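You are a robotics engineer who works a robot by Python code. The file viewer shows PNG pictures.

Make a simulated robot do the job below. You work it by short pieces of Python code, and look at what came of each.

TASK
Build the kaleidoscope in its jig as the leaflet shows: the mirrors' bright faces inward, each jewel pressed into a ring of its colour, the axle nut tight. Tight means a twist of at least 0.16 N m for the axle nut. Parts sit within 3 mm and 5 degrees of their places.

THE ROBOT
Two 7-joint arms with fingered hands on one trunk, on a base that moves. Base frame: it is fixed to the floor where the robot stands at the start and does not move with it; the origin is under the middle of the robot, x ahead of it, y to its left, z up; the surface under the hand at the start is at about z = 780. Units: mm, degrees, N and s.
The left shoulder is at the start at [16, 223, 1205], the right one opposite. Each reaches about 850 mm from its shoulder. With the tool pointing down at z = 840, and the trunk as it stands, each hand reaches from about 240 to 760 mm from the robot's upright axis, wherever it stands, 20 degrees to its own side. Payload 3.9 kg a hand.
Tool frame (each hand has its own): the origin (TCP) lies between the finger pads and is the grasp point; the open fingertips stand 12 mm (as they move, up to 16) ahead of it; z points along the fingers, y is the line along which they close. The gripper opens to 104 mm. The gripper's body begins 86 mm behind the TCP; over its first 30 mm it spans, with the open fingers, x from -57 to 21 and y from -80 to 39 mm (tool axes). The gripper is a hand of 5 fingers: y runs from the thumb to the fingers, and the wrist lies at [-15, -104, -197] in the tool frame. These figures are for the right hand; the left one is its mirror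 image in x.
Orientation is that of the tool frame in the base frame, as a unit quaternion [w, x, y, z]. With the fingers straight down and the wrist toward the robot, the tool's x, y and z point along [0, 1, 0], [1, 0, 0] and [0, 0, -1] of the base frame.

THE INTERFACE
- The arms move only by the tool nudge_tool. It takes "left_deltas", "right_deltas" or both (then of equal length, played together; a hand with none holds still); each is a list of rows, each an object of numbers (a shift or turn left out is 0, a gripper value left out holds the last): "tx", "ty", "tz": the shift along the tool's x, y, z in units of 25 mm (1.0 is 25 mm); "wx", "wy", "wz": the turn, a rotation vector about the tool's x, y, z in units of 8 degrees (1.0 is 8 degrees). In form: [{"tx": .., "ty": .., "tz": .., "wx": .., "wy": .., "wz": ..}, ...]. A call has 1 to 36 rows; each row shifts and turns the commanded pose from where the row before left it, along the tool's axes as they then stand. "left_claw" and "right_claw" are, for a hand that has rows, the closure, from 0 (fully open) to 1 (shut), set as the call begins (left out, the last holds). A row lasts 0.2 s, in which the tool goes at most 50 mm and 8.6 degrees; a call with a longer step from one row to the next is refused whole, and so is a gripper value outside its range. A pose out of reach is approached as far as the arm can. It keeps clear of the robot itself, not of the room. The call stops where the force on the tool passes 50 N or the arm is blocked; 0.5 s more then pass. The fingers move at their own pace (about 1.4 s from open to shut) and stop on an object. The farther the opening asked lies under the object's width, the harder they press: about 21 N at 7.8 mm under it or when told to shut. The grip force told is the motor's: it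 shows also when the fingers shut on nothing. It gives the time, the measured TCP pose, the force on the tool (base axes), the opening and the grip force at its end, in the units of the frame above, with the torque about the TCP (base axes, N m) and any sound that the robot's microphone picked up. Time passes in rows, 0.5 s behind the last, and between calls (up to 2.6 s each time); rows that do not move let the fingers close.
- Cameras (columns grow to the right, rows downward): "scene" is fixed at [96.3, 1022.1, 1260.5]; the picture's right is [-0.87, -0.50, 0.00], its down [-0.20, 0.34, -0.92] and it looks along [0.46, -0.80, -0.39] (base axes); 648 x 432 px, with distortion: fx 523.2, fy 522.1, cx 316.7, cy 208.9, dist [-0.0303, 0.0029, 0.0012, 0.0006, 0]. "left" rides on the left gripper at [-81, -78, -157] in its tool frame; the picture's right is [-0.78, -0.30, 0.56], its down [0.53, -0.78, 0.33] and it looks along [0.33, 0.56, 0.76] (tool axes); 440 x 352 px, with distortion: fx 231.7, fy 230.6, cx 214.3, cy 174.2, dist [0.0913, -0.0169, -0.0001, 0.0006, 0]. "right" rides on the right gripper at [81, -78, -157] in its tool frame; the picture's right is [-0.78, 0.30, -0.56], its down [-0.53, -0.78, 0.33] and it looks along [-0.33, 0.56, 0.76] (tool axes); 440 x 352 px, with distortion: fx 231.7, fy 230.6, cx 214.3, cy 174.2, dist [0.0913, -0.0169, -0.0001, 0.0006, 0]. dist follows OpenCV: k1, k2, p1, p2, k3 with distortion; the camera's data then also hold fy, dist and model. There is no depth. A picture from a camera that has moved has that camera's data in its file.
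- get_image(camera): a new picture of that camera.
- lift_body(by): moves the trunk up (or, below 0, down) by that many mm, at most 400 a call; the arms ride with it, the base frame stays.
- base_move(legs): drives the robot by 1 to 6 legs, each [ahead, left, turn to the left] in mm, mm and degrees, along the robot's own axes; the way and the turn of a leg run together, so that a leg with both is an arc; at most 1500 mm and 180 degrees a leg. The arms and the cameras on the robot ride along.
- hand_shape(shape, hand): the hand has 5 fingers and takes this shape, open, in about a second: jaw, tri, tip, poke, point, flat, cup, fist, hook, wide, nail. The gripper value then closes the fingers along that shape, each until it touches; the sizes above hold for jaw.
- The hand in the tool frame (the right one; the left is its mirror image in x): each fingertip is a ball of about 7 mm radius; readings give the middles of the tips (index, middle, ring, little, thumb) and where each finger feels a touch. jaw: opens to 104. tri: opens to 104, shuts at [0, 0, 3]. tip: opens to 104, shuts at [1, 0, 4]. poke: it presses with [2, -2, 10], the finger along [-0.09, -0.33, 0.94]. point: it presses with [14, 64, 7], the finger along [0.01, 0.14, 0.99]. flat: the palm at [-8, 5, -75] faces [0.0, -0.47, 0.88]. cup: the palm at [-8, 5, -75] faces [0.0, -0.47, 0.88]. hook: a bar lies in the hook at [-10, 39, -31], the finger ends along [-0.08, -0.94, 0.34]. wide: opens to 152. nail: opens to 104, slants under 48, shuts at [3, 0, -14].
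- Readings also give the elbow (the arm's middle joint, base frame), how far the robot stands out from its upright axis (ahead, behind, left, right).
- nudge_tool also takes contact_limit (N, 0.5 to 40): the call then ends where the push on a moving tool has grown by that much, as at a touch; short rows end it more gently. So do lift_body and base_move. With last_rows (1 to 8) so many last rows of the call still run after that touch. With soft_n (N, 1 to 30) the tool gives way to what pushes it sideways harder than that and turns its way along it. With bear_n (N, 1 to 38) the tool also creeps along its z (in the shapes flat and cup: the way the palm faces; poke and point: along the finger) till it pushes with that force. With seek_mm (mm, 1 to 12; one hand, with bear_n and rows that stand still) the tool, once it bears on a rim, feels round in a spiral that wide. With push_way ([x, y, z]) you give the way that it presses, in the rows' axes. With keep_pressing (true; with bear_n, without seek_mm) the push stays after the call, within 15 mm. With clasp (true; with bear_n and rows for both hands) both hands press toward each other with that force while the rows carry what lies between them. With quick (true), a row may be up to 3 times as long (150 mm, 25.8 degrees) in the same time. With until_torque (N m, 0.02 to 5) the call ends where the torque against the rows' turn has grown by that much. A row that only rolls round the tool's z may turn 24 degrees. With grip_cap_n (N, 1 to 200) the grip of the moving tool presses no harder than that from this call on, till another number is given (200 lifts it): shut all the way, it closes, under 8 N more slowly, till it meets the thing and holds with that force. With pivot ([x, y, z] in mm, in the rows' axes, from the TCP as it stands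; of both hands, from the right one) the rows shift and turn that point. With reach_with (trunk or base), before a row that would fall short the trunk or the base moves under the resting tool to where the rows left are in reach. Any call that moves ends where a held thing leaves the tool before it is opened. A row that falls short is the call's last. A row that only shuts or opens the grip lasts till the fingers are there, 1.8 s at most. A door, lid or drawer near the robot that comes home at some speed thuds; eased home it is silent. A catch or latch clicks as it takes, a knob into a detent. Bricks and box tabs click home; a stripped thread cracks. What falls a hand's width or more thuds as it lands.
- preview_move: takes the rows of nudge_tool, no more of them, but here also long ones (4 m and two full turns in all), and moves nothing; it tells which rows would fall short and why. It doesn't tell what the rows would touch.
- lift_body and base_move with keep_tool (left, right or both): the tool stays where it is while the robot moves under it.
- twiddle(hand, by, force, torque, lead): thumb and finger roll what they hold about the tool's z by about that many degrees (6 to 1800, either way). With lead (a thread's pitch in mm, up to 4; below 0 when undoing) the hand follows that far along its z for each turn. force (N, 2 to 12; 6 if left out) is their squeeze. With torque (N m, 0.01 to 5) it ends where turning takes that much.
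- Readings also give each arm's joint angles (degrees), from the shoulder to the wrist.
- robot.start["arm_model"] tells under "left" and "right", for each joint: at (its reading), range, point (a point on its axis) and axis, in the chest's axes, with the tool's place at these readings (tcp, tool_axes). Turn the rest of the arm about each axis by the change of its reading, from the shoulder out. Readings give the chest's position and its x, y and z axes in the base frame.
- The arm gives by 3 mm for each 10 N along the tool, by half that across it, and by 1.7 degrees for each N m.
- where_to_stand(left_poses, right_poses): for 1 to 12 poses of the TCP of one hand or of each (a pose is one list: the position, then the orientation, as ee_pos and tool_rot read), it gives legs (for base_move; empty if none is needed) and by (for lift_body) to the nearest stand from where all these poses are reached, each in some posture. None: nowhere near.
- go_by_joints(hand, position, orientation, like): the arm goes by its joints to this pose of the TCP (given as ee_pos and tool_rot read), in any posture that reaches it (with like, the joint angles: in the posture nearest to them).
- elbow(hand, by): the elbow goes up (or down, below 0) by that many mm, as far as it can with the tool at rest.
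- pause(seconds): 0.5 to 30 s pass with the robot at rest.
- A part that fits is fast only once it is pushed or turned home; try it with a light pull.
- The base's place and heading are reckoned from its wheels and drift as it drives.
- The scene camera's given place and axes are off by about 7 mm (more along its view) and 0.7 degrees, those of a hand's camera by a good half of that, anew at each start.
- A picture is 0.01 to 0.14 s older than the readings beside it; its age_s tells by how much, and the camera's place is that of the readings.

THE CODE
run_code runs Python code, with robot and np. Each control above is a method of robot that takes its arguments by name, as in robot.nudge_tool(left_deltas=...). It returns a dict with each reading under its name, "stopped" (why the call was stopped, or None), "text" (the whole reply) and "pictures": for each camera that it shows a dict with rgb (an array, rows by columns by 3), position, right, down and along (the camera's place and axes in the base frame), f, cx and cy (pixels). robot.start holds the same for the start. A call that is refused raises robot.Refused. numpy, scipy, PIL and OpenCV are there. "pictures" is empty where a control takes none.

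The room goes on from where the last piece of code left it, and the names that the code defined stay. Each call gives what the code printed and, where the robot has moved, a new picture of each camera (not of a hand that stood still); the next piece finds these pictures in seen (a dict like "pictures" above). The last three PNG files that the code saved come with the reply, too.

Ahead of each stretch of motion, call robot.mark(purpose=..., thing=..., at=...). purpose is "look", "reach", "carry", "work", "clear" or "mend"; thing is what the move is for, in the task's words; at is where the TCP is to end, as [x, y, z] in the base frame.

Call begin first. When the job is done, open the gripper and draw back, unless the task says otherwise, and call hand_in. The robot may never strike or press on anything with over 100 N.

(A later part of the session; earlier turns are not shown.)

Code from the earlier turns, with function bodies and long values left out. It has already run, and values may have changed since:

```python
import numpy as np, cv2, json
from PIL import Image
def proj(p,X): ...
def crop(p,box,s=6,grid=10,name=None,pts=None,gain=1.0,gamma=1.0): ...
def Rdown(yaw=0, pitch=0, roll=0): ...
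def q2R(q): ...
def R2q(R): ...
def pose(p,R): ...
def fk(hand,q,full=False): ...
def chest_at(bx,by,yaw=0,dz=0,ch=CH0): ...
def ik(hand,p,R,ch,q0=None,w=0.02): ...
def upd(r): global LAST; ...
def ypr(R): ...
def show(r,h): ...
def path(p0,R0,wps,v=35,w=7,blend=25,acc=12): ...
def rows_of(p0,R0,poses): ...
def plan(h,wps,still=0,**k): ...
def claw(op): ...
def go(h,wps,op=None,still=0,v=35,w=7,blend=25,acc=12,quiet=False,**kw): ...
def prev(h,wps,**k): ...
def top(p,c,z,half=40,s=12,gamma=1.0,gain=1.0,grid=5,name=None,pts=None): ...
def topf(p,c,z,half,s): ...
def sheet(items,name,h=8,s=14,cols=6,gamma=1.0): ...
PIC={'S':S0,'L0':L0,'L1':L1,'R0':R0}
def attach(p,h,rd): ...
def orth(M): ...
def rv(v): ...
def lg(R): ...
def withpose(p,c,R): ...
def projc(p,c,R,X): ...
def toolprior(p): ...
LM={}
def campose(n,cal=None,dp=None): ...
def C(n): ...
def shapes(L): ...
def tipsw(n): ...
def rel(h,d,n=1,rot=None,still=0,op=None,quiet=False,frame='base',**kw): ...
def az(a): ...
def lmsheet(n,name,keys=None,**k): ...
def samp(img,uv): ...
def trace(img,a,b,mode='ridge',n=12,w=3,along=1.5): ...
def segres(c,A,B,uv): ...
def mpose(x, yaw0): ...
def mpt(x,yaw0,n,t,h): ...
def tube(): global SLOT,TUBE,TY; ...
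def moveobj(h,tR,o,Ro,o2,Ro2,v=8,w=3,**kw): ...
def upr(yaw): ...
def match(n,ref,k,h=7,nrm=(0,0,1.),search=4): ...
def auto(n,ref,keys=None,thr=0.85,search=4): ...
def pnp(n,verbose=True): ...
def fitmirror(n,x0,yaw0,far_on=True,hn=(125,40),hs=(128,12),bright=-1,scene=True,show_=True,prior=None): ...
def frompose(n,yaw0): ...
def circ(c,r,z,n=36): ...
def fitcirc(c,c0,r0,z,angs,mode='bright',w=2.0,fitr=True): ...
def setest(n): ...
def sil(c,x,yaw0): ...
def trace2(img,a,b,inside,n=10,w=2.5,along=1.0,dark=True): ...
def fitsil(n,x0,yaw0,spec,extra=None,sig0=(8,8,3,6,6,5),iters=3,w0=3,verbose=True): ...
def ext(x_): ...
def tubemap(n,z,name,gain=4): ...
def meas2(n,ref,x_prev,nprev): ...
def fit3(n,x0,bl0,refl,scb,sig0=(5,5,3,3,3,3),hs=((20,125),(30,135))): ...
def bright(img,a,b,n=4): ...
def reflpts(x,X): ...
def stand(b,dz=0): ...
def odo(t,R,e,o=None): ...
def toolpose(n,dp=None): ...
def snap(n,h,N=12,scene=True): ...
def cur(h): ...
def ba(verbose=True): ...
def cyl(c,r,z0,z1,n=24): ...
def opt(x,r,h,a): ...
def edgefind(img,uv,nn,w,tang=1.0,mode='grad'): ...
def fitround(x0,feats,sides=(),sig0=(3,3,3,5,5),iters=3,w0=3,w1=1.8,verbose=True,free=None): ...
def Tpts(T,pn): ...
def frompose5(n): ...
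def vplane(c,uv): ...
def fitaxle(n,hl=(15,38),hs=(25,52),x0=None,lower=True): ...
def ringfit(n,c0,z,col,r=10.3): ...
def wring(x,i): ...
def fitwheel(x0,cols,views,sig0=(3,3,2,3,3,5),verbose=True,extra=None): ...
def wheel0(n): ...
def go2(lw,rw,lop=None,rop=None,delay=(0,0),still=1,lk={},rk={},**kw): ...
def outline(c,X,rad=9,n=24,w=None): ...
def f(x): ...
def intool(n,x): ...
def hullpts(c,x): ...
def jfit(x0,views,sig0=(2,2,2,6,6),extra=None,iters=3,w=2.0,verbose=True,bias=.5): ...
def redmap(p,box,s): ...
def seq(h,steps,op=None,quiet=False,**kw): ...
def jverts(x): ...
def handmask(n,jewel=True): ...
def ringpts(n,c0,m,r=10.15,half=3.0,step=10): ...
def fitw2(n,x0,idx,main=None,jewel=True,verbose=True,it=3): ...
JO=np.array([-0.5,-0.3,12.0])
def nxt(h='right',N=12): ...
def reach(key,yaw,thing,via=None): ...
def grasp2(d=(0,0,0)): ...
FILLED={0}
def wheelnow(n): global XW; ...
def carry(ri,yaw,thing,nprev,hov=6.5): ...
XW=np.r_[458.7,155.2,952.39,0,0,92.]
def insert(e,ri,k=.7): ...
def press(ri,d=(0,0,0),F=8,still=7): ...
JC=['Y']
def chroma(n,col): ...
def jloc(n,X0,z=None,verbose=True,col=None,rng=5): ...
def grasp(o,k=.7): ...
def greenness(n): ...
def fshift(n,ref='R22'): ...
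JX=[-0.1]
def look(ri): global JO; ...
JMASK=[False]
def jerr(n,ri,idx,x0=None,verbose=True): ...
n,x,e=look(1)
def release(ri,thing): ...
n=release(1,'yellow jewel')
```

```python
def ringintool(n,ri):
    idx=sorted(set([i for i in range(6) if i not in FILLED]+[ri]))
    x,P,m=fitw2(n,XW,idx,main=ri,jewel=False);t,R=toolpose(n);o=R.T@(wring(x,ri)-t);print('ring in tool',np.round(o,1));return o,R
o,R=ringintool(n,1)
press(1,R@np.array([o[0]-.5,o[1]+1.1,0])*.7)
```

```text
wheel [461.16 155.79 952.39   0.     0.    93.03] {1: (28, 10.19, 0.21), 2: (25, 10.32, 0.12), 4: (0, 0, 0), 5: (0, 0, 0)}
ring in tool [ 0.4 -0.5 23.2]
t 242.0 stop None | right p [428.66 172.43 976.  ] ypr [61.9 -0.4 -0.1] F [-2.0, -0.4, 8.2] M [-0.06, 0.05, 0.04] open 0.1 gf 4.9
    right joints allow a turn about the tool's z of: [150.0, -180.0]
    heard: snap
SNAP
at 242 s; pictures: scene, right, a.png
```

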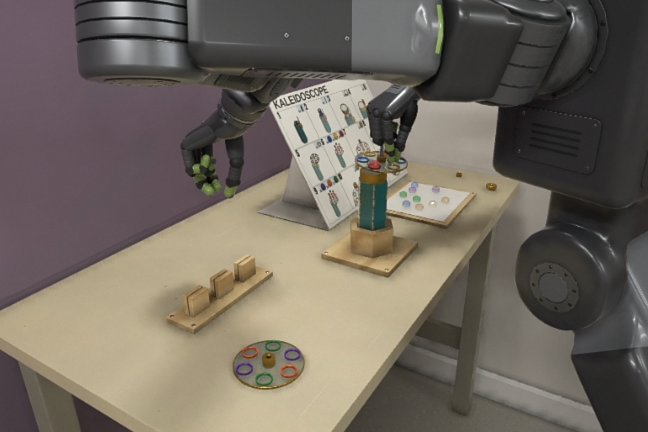

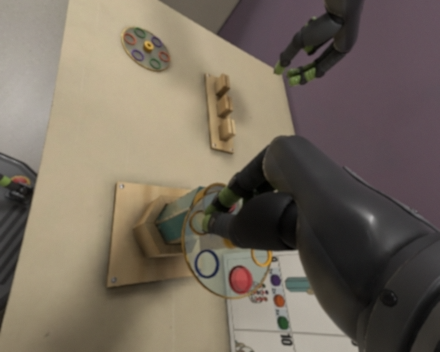

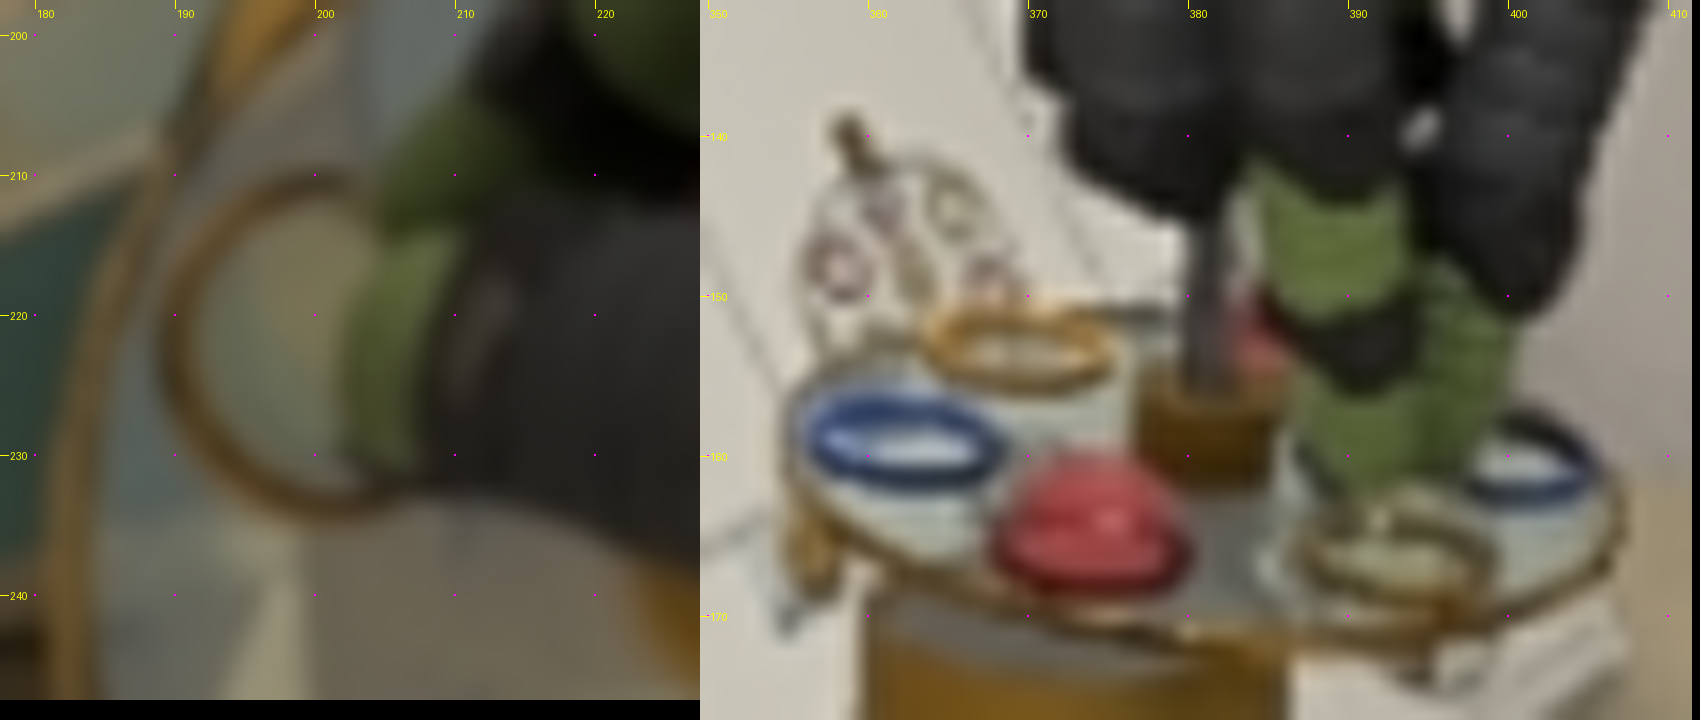

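```python
def reach(key,yaw,thing,via=None):
    JC[0]=key[0]
    Rg=Rdown(yaw,0,0);tgt=np.r_[LM[key][:2],818.];p,R=cur('right')
    robot.mark(purpose='reach',thing=thing,at=[round(float(tgt[0]),1),round(float(tgt[1]),1),802.])
    Rh=rv(lg(Rg@R.T)*.15)@R
    if via is None: via=[(np.r_[p[:2],1022.],R),(np.array([p[0]*.8+tgt[0]*.2,100,1024.]),Rh)] if p[1]>145 else [(p+[0,0,24],R),(np.array([p[0]*.8+tgt[0]*.2,p[1]-55,p[2]+24]),Rh)]
    r=go('right',via+[(tgt+[0,0,50],Rg),(tgt,Rg)],op=28,v=35,blend=30,acc=9,still=1)
    n=nxt()
    x,o,P=jloc(n,LM[key]);print('tcp',np.round(toolpose(n)[0],1),'aim',tgt)
    W=Image.new('RGB',(1700,720));W.paste(crop(PIC[n],(160,180,250,270),8,pts=P,gain=1.2),(0,0));W.paste(crop(PIC['S'+n],(350,132,412,177),16),(720,0));W.save('a.png')
    return n,x,o
n,x,o=reach('Y1',25,'yellow jewel')
```

```text
t 245.4 stop None | right p [422.   -70.93 812.6 ] ypr [25.1  0.2  0.1] F [0.5, -0.2, -0.7] M [0.0, 0.0, -0.05] open 28.3 gf 0.1
    right joints allow a turn about the tool's z of: [110.0, -170.0]
jewel [421.6 -70.5 790.1] in tool [ 0.53  0.37 23.1 ] n 22 bias 0.68 rms 0.21
tcp [421.6 -71.2 813.2] aim [422.24 -70.04 818.  ]
at 245 s; pictures: scene, right, a.png
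```

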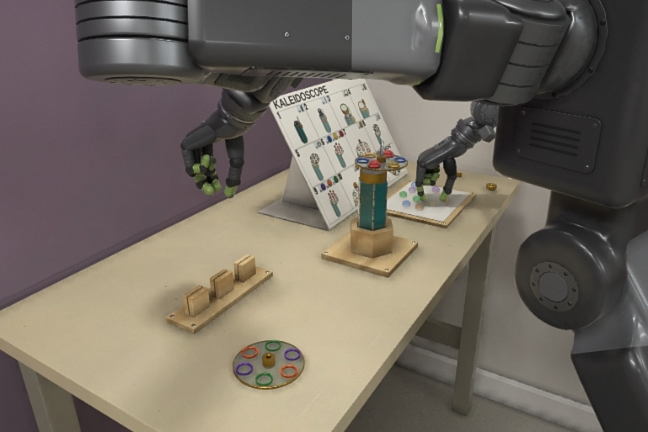

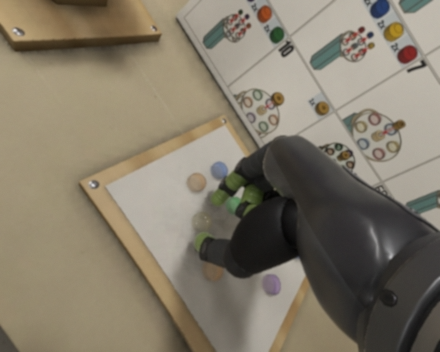

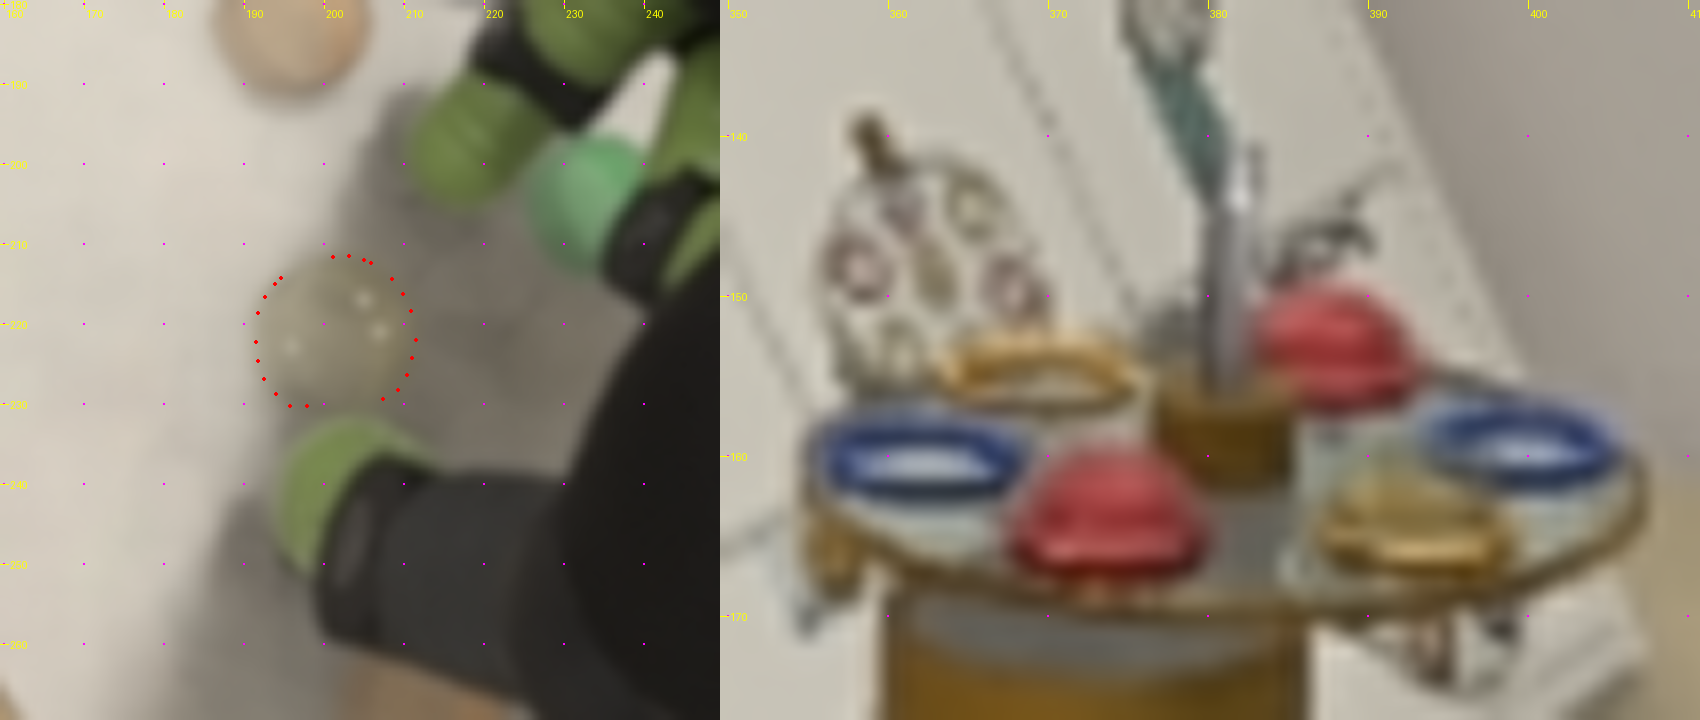

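```python
def grasp2(d=(0,0,0)):
    r=rel('right',d,n=1,still=3,bear_n=3)
    n=nxt(N=8);t,R=toolpose(n);x,o2,P=jloc(n,t+R@np.array([0,0,12.]),z=(t+R@np.array([0,0,12.1]))[2],rng=3)
    tc=r.get('right_touch');JX[0]=o2[0]*.8+.1
    if abs(o2[0])>1.9 or tc is None or (tc[4] is None and tc[0] is None):
        crop(PIC[n],(170,180,250,260),10,name='a.png',pts=P);print('CHECK');return None
    r=rel('right',[0,0,0],n=1,still=4,op=0,grip_cap_n=5,bear_n=2)
    n2=nxt(N=8);print('fingers',fshift(n2))
    W=Image.new('RGB',(1000,500));W.paste(crop(PIC[n],(185,195,235,245),10,pts=P,gain=1.3),(0,0));W.paste(crop(PIC[n2],(185,195,235,245),10,gain=1.3),(500,0));W.save('a.png')
    return n2
def grasp(o,k=.7):
    p,R=cur('right');d=R@np.array([(o[0]+.3)*k,(o[1]+.2)*k,0]);dz=-(o[2]-12-.8)
    r=seq('right',[(d+[0,0,dz*.4],2),([0,0,dz*.6],2)])
    n=nxt(N=8);t,R=toolpose(n);x,o2,P=jloc(n,t+R@np.array([0,0,12.]),rng=3)
    e=np.array([o2[0]+.3,o2[1]+.2,0]);e=np.where(np.abs(e)>[1.1,1.6,0],e,0)
    return grasp2(R@e*.6+[0,0,-max(o2[2]-13.5,0)])
n=grasp(o)
```

```text
t 246.9 stop None | right p [422.1  -70.73 803.9 ] ypr [25.1  0.2  0.1] F [0.4, -0.1, 0.3] M [0.03, -0.01, -0.02] open 28.3 gf 0.1
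    right joints allow a turn about the tool's z of: [110.0, -170.0]
jewel [421.8 -70.5 790.1] in tool [ 0.47 -0.65 13.62] n 21 bias 0.86 rms 0.17
t 248.0 stop None | right p [424.39 -70.01 801.9 ] ypr [25.1 -0.1  0.1] F [0.4, -0.3, 4.3] M [0.08, -0.07, -0.02] open 28.5 gf 0.1
    right_touch: [[2.5, 21.4, 11.9], -, -, -, [4.0, -24.5, 12.2]]
    right joints allow a turn about the tool's z of: [110.0, -170.0]
jewel [422.3 -70.7 790.1] in tool [ 0.14 -1.67 12.1 ] n 20 bias 0.88 rms 0.19
t 249.5 stop None | right p [423.3  -70.92 801.8 ] ypr [25.2  0.2  0.1] F [0.1, 0.1, 1.7] M [-0.01, -0.03, 0.0] open 13.9 gf 5.0
    right_touch: [[1.5, 7.9, 5.4], -, -, -, [-1.2, -9.1, 4.5]]
    right joints allow a turn about the tool's z of: [110.0, -170.0]
fingers [-0.5  0.5]
at 250 s; pictures: scene, right, a.png
```

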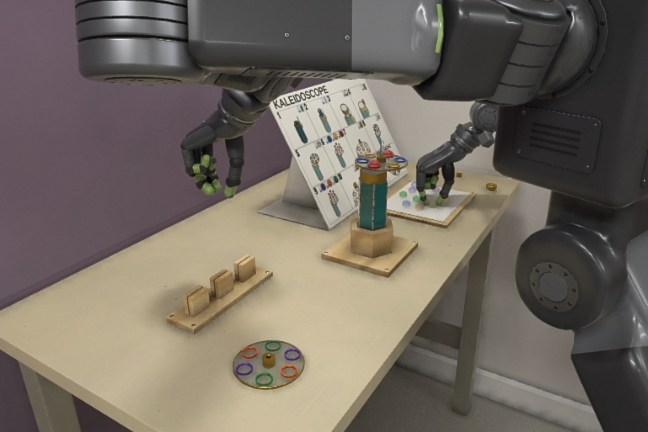

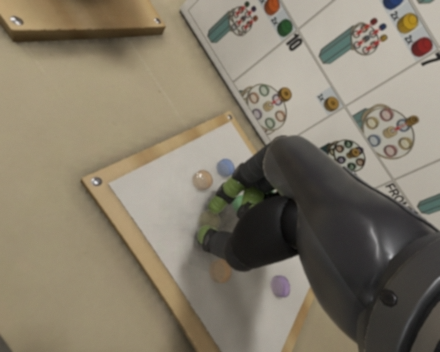

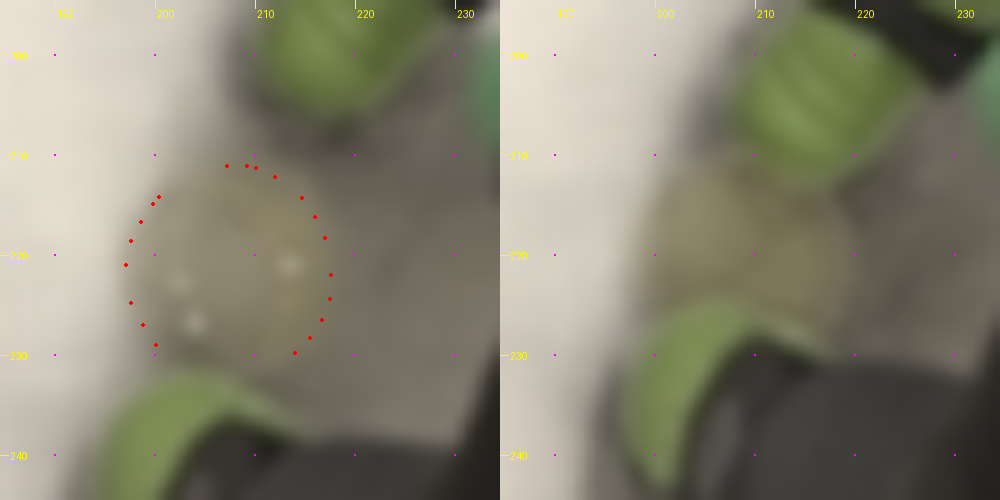

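```python
def heldx(n):
    t,R=toolpose(n);x,o2,P=jloc(n,t+R@np.array([0,0,12.]),z=(t+R@np.array([0,0,12.1]))[2],rng=1);return o2
for n_,c_ in(('R19','R'),('R29','R'),('R38','Y'),(n,'Y')):
    JC[0]=c_;heldx(n_)
JX[0]=float(np.clip(heldx(n)[0]+.2,-1.5,1.5));JO=np.array([JX[0],-.2,12.])
n,x,e=carry(4,62,'yellow jewel',n)
```

```text
jewel [ 453.5 -124.4  790. ] in tool [-0.79  0.04 12.1 ] n 12 bias 1.03 rms 0.06
jewel [ 397.9 -164.9  789.5] in tool [-0.67 -0.   12.1 ] n 11 bias 1.05 rms 0.18
jewel [409.7 -19.7 789.8] in tool [ 0.44 -1.06 12.11] n 12 bias 1.24 rms 0.29
jewel [422.8 -71.3 789.2] in tool [-0.44  0.02 12.1 ] n 12 bias 1.10 rms 0.26
jewel [422.8 -71.3 789.2] in tool [-0.44  0.02 12.1 ] n 12 bias 1.10 rms 0.26
wheel az 91.5
t 253.5 stop None | right p [488.84 139.83 978.7 ] ypr [62.1 -0.  -0.1] F [0.2, 1.0, -1.1] M [0.01, -0.03, 0.02] open 13.7 gf 4.8
    right_touch: [[1.0, 7.8, 4.8], -, -, -, [-1.8, -9.3, 4.7]]
    right joints allow a turn about the tool's z of: [180.0, -160.0]
R48 {'j1': 0.28, 'j4': 0.82, 't3': 0.0}
fingers [-0.2  0.2] JO [-0.24 -0.15 12.  ]
wheel [459.07 155.06 952.39   0.     0.    92.13] {2: (31, 10.39, 0.24), 4: (21, 10.31, 0.13), 5: (32, 10.28, 0.25)}
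tcp [488.4 139.9 977.5] err [ 1.47 -0.96 -7.78]
at 254 s; pictures: scene, right, a.png
```

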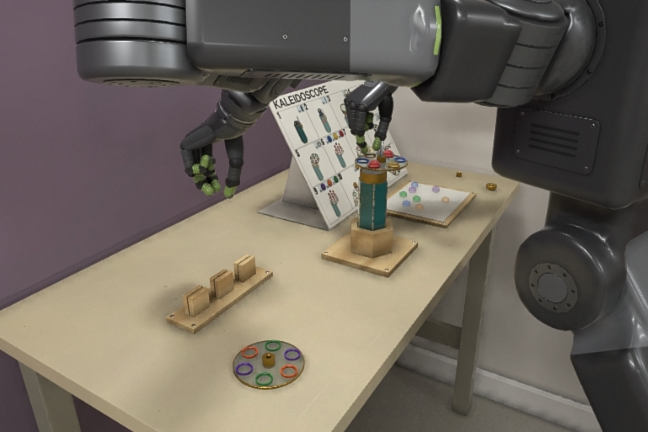

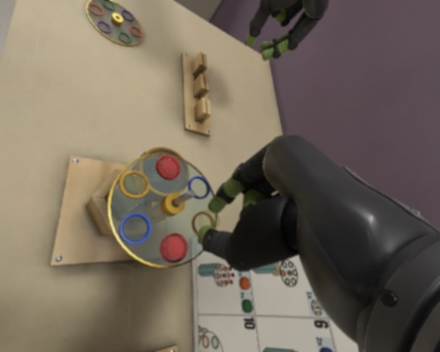

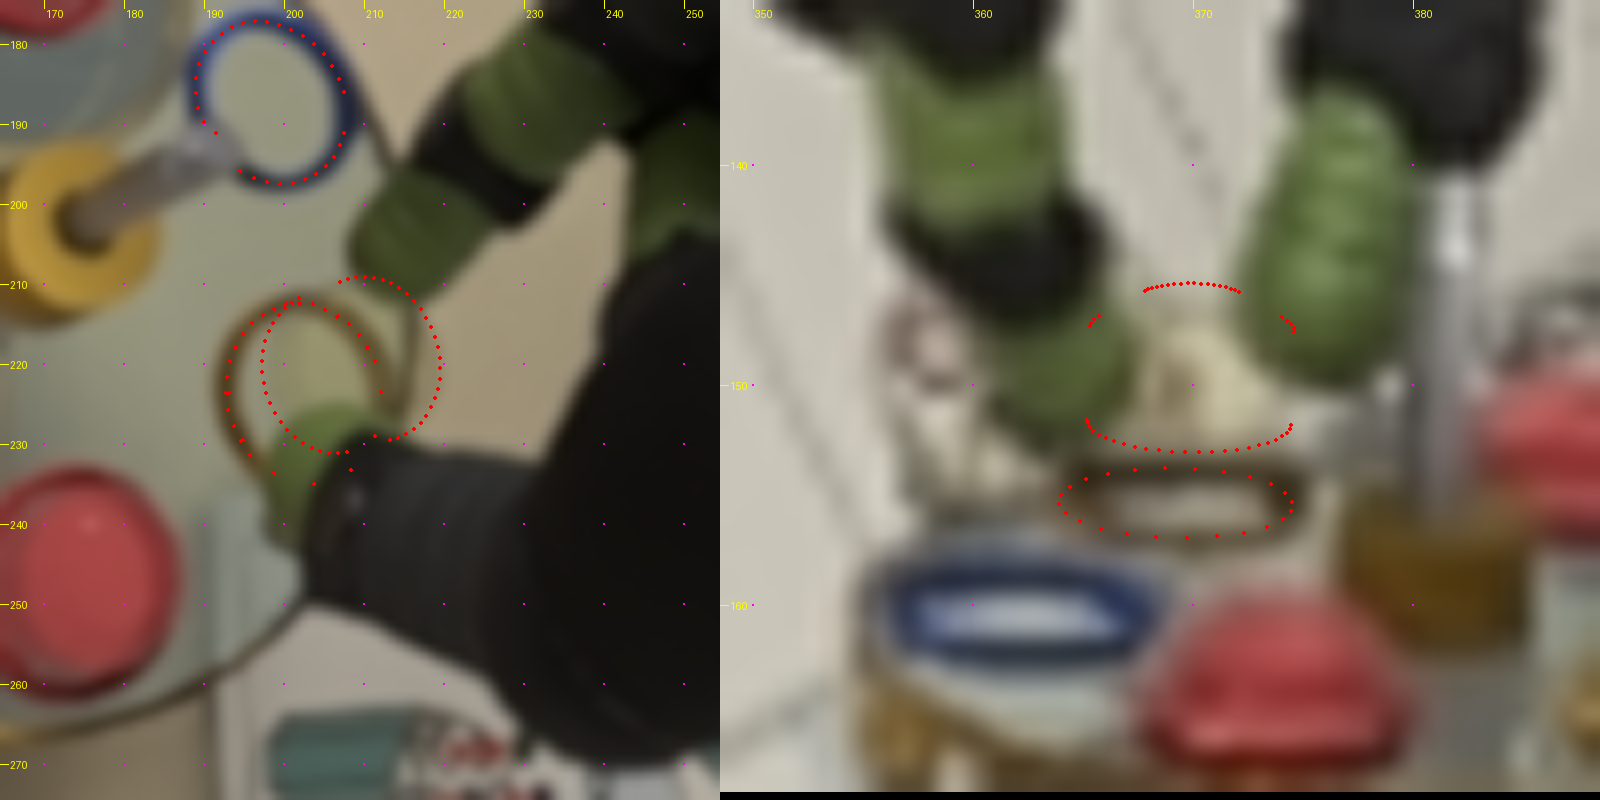

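```python
def place(ri,e):
    r=seq('right',[([e[0]*.85,e[1]*.85,e[2]+4.2],2),([0,0,0],1)])
    n,x,e=look(ri);Image.open('a.png').save('b.png')
    if np.hypot(e[0],e[1])>1.1: print('CHECK');return n,e
    return insert(e,ri,k=.6),None
n,e=place(4,e)
```

```text
t 254.3 stop None | right p [488.84 139.13 973.3 ] ypr [62.1 -0.  -0.1] F [-0.7, -0.1, 0.4] M [-0.01, -0.04, 0.01] open 13.7 gf 5.0
    right_touch: [[0.3, 8.2, 4.5], -, -, -, [-0.8, -8.7, 4.6]]
    right joints allow a turn about the tool's z of: [180.0, -150.0]
R49 {'j1': 0.27, 'j4': 0.84, 't3': 0.0}
fingers [-0.2  1. ] JO [-0.24  0.25 12.  ]
wheel [459.32 155.45 952.39   0.     0.    92.16] {2: (31, 10.38, 0.34), 4: (18, 10.34, 0.12), 5: (33, 10.28, 0.25)}
tcp [489.3 139.1 973.7] err [ 0.62 -0.13 -4.04]
t 255.5 stop None | right p [491.86 137.66 969.4 ] ypr [62.1 -0.  -0.1] F [-0.8, 1.1, 0.0] M [0.01, 0.0, 0.01] open 13.9 gf 5.1
    right_touch: [[1.2, 8.4, 5.0], -, -, -, [0.3, -8.9, 3.9]]
    right joints allow a turn about the tool's z of: [180.0, -150.0]
tcp [490.3 137.9 969.1]
at 257 s; pictures: scene, right, b.png, a.png
```

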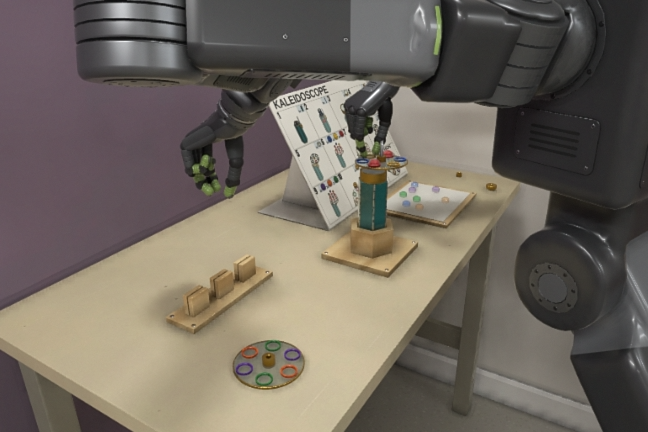

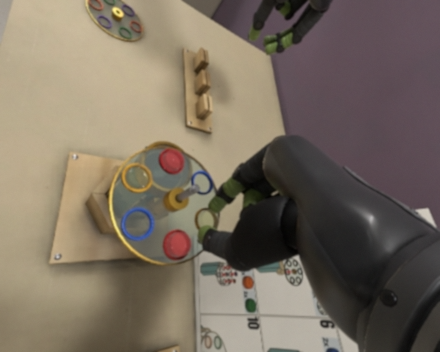

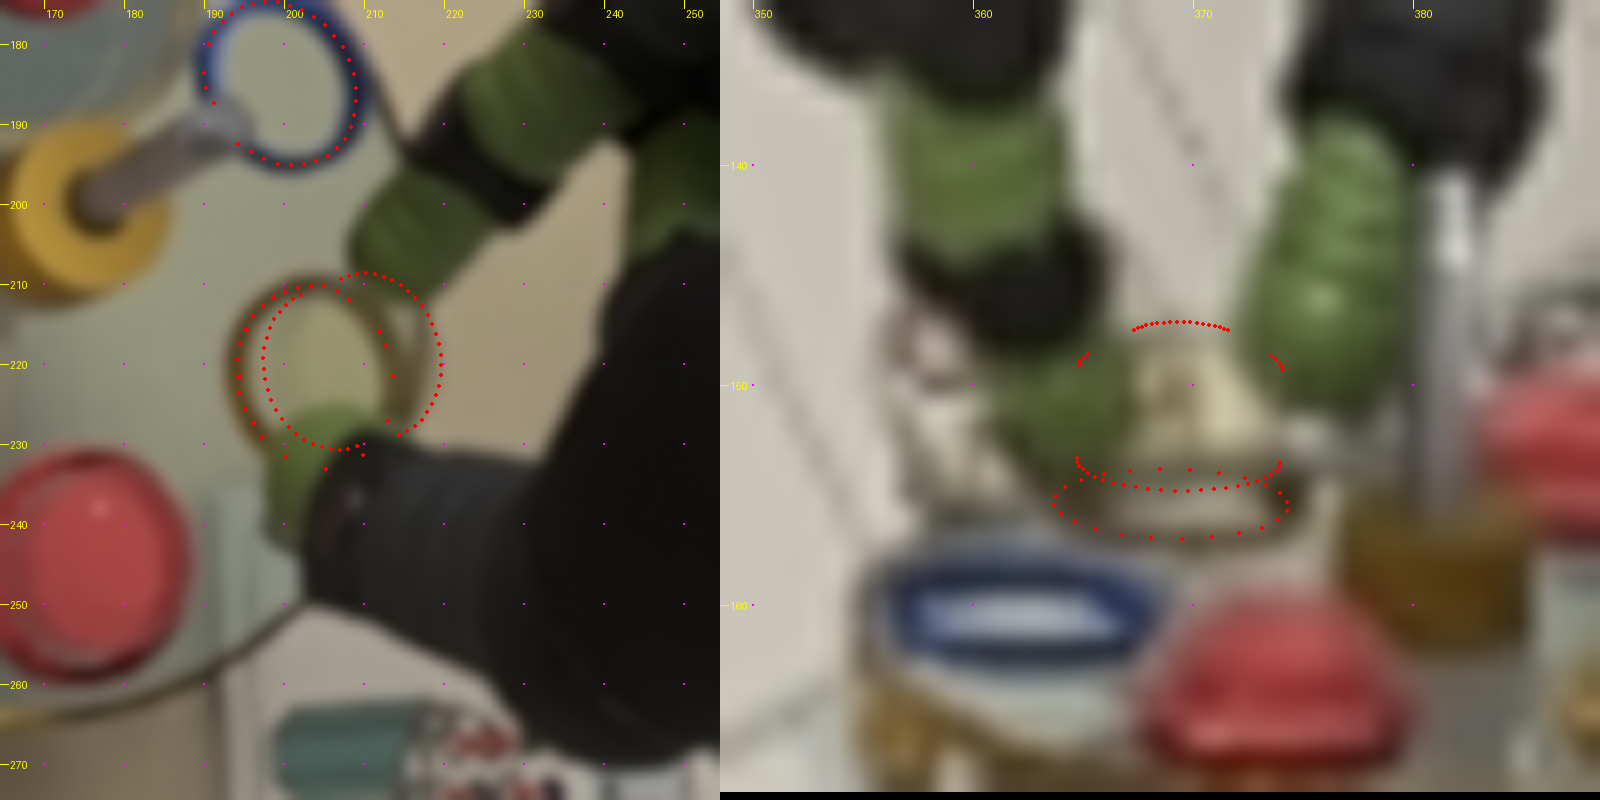

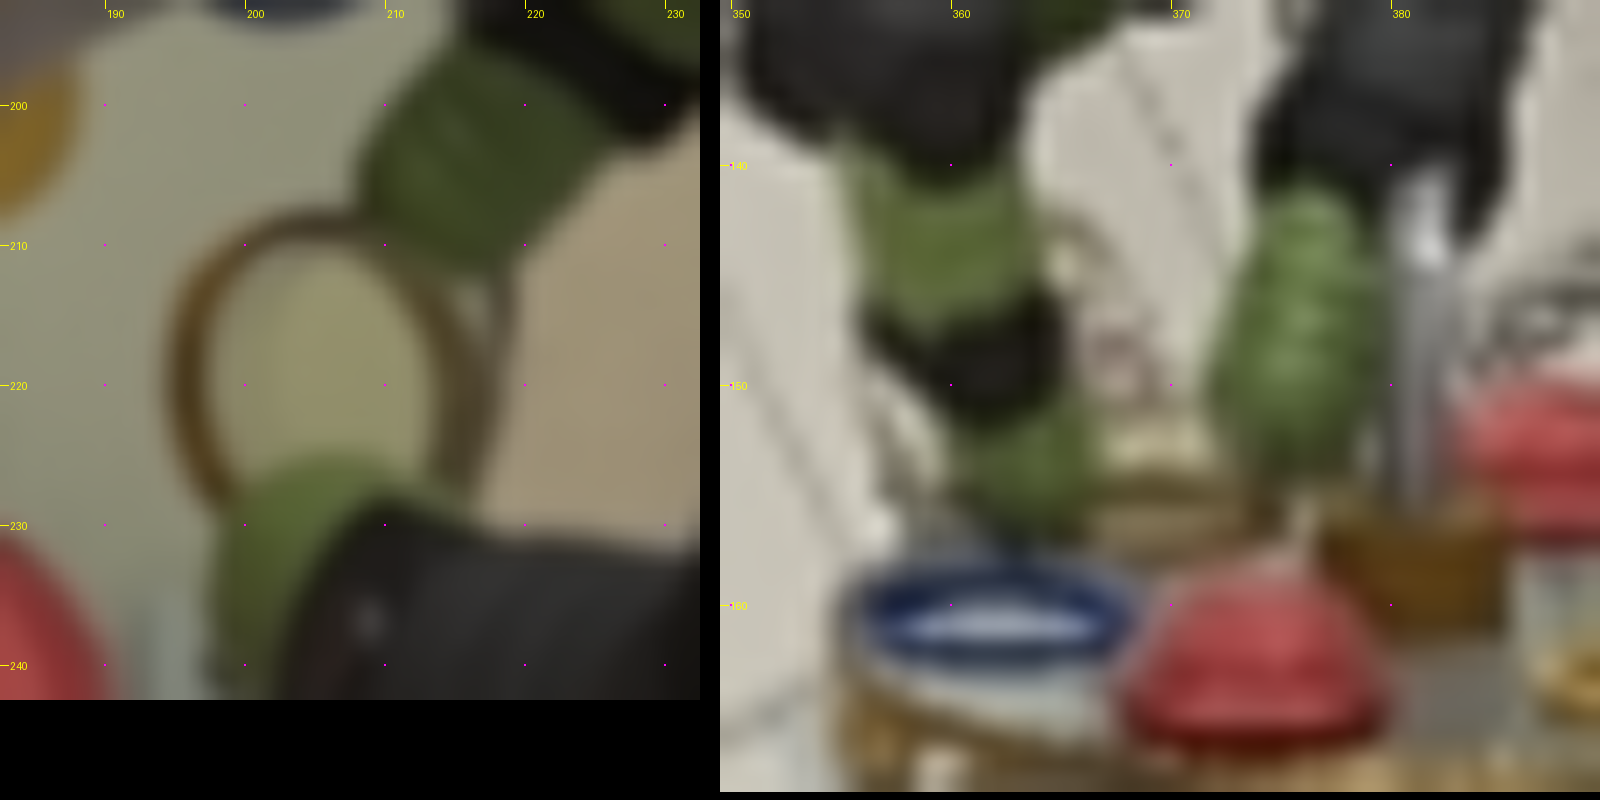

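```python
n=release(4,'yellow jewel');o,R=ringintool(n,4)
```

```text
t 258.8 stop None | right p [491.06 137.75 980.7 ] ypr [62.1 -0.  -0.1] F [0.0, -0.3, 0.6] M [0.0, 0.01, -0.04] open 20.2 gf 0.0
    right joints allow a turn about the tool's z of: [180.0, -150.0]
tcp [491.  138.9 980.7]
wheel [458.34 156.04 952.39   0.     0.    92.42] {2: (31, 10.39, 0.26), 4: (26, 10.28, 0.1), 5: (29, 10.25, 0.24)}
ring in tool [ 1.9  0.  23.1]
at 259 s; pictures: scene, right, a.png
```

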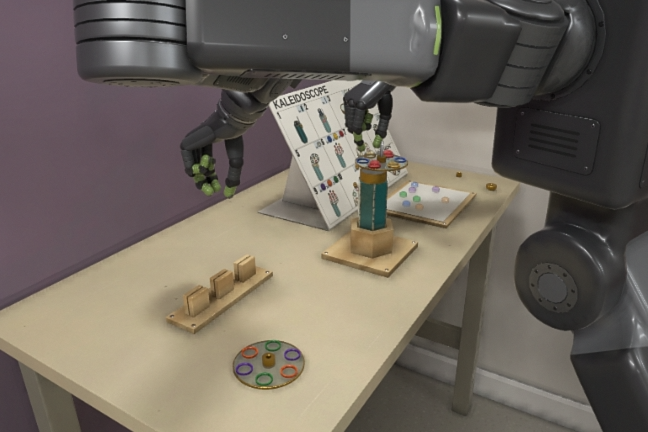

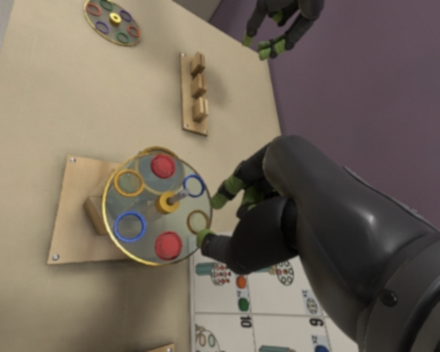

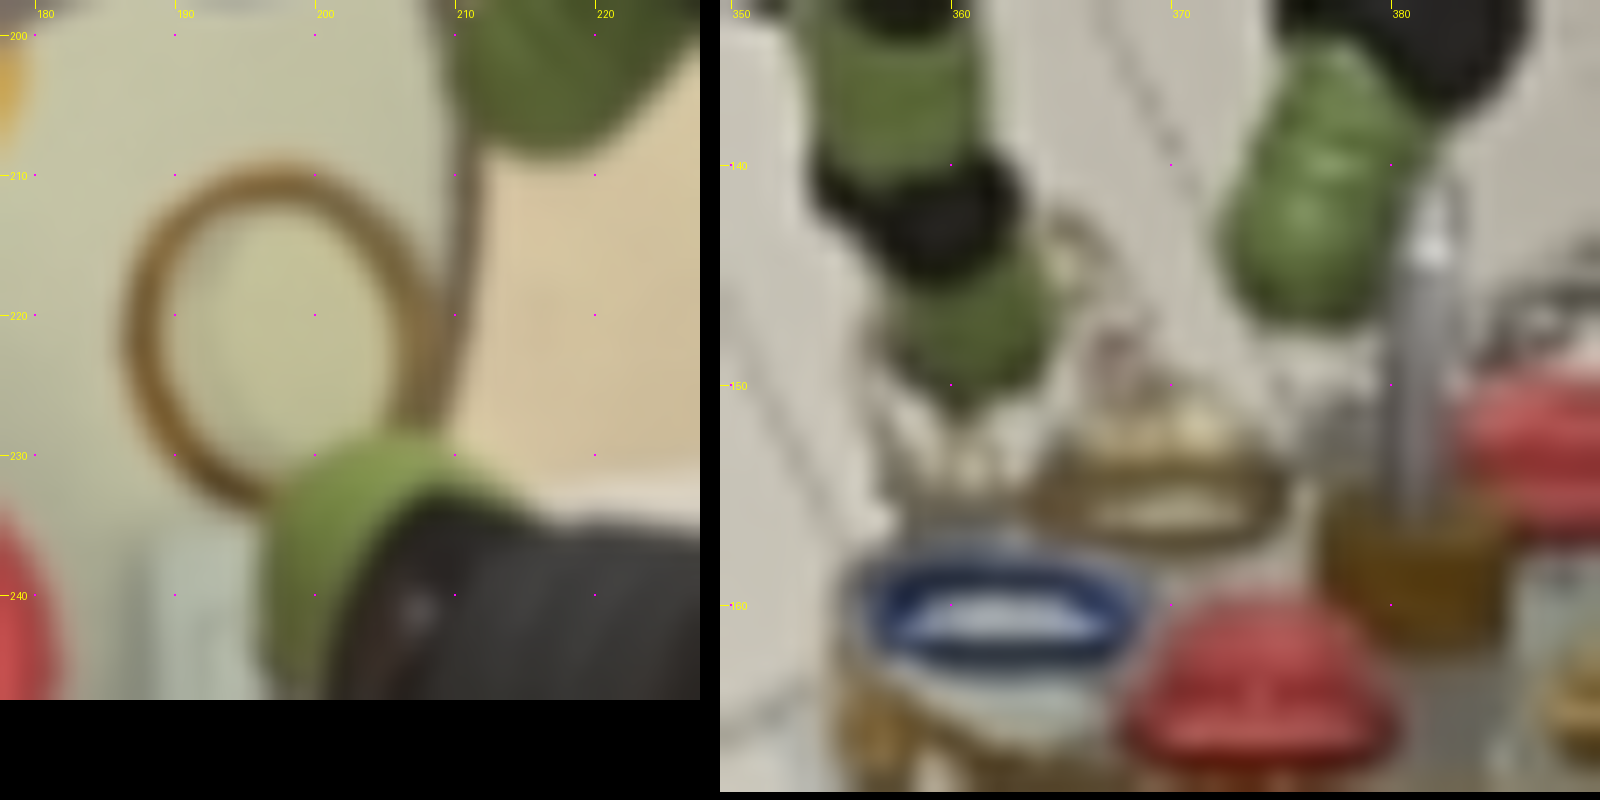

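```python
ok=press(4,R@np.array([o[0]-.5,o[1]+1.1,0])*.7);Image.open('a.png').save('b.png')
if ok: n,x,o=reach('B2',-52,'blue jewel') if False else (n,x,o)
for k in('B2','B1'):
    print(k,[(j,round(float(np.linalg.norm((LM[j]-LM[k])[:2]))),round(float(np.degrees(np.arctan2(*(LM[j]-LM[k])[1::-1]))))) for j in 'B1 B2 P1 P2 G1 G2 O1 O2'.split() if j!=k and np.linalg.norm((LM[j]-LM[k])[:2])<60])
    for yaw in(-30,-50):
        p,R=cur('right');tg=np.r_[LM[k][:2],802.];print(yaw,robot.preview_move(right_deltas=rows_of(p,R,[(p+[0,0,40],R),(tg+[0,0,80],Rdown(yaw)),(tg,Rdown(yaw))]))['text'].split('\n')[0])
```

```text
t 260.9 stop None | right p [493.03 141.17 975.2 ] ypr [62.2 -0.2 -0.3] F [1.6, -0.1, 7.2] M [-0.04, -0.05, 0.03] open 0.0 gf 7.8
    right joints allow a turn about the tool's z of: [180.0, -150.0]
    heard: snap
SNAP
B2 [('G1', 58, -62), ('G2', 41, -106), ('O2', 33, 173)]
-30 every row is in reach
-50 every row is in reach
B1 [('P1', 39, 101), ('P2', 58, 173)]
-30 every row is in reach
-50 every row is in reach
at 261 s; pictures: scene, right, a.png, b.png
```

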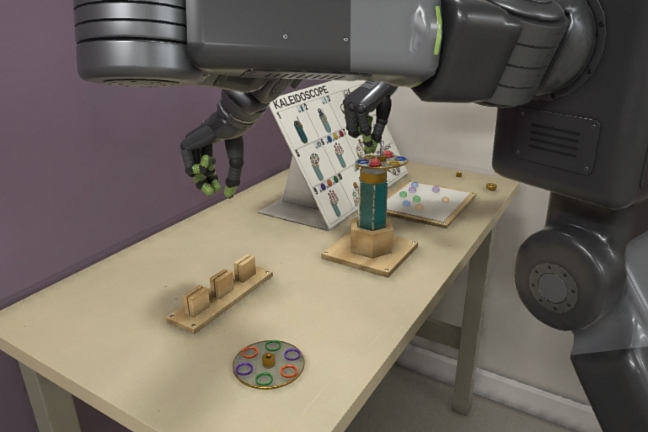

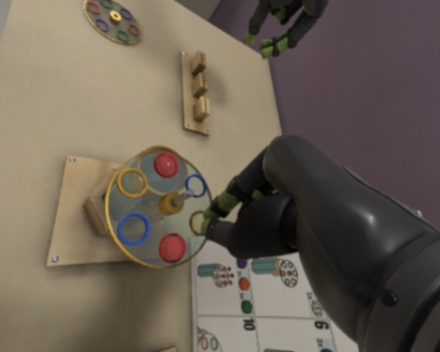

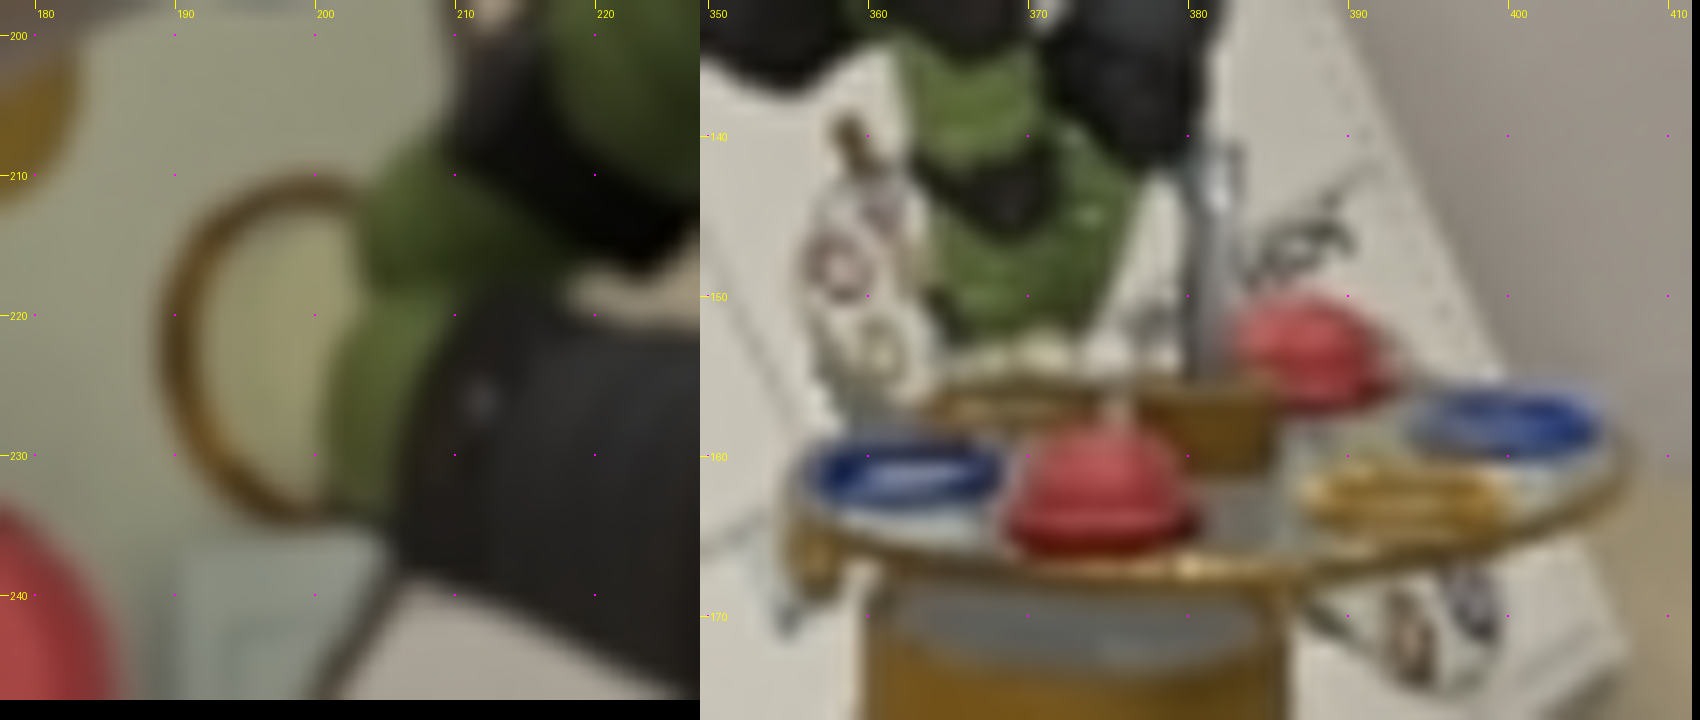

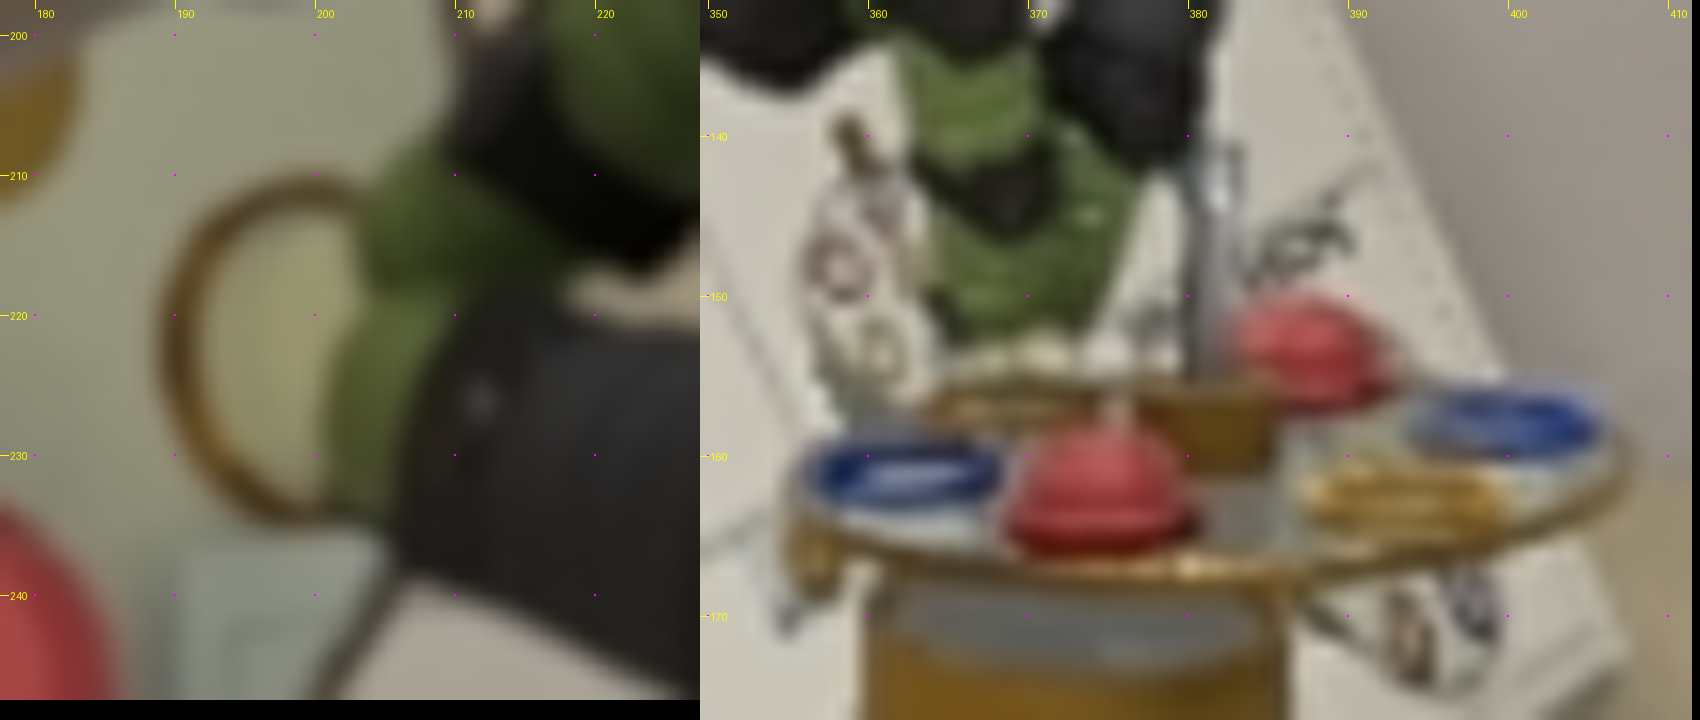

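```python
n,x,o=reach('B2',35,'blue jewel')
```

```text
t 263.9 stop None | right p [472.37 -43.11 814.2 ] ypr [34.7  0.3  0.4] F [0.3, -0.6, 0.7] M [0.04, 0.0, -0.02] open 25.9 gf 0.0
    right joints allow a turn about the tool's z of: [120.0, -150.0]
jewel [475.8 -43.2 790.1] in tool [-1.85  2.88 23.66] n 24 bias 0.67 rms 0.25
tcp [472.5 -43.4 813.8] aim [476.03 -42.75 818.  ]
at 264 s; pictures: scene, right, a.png
```

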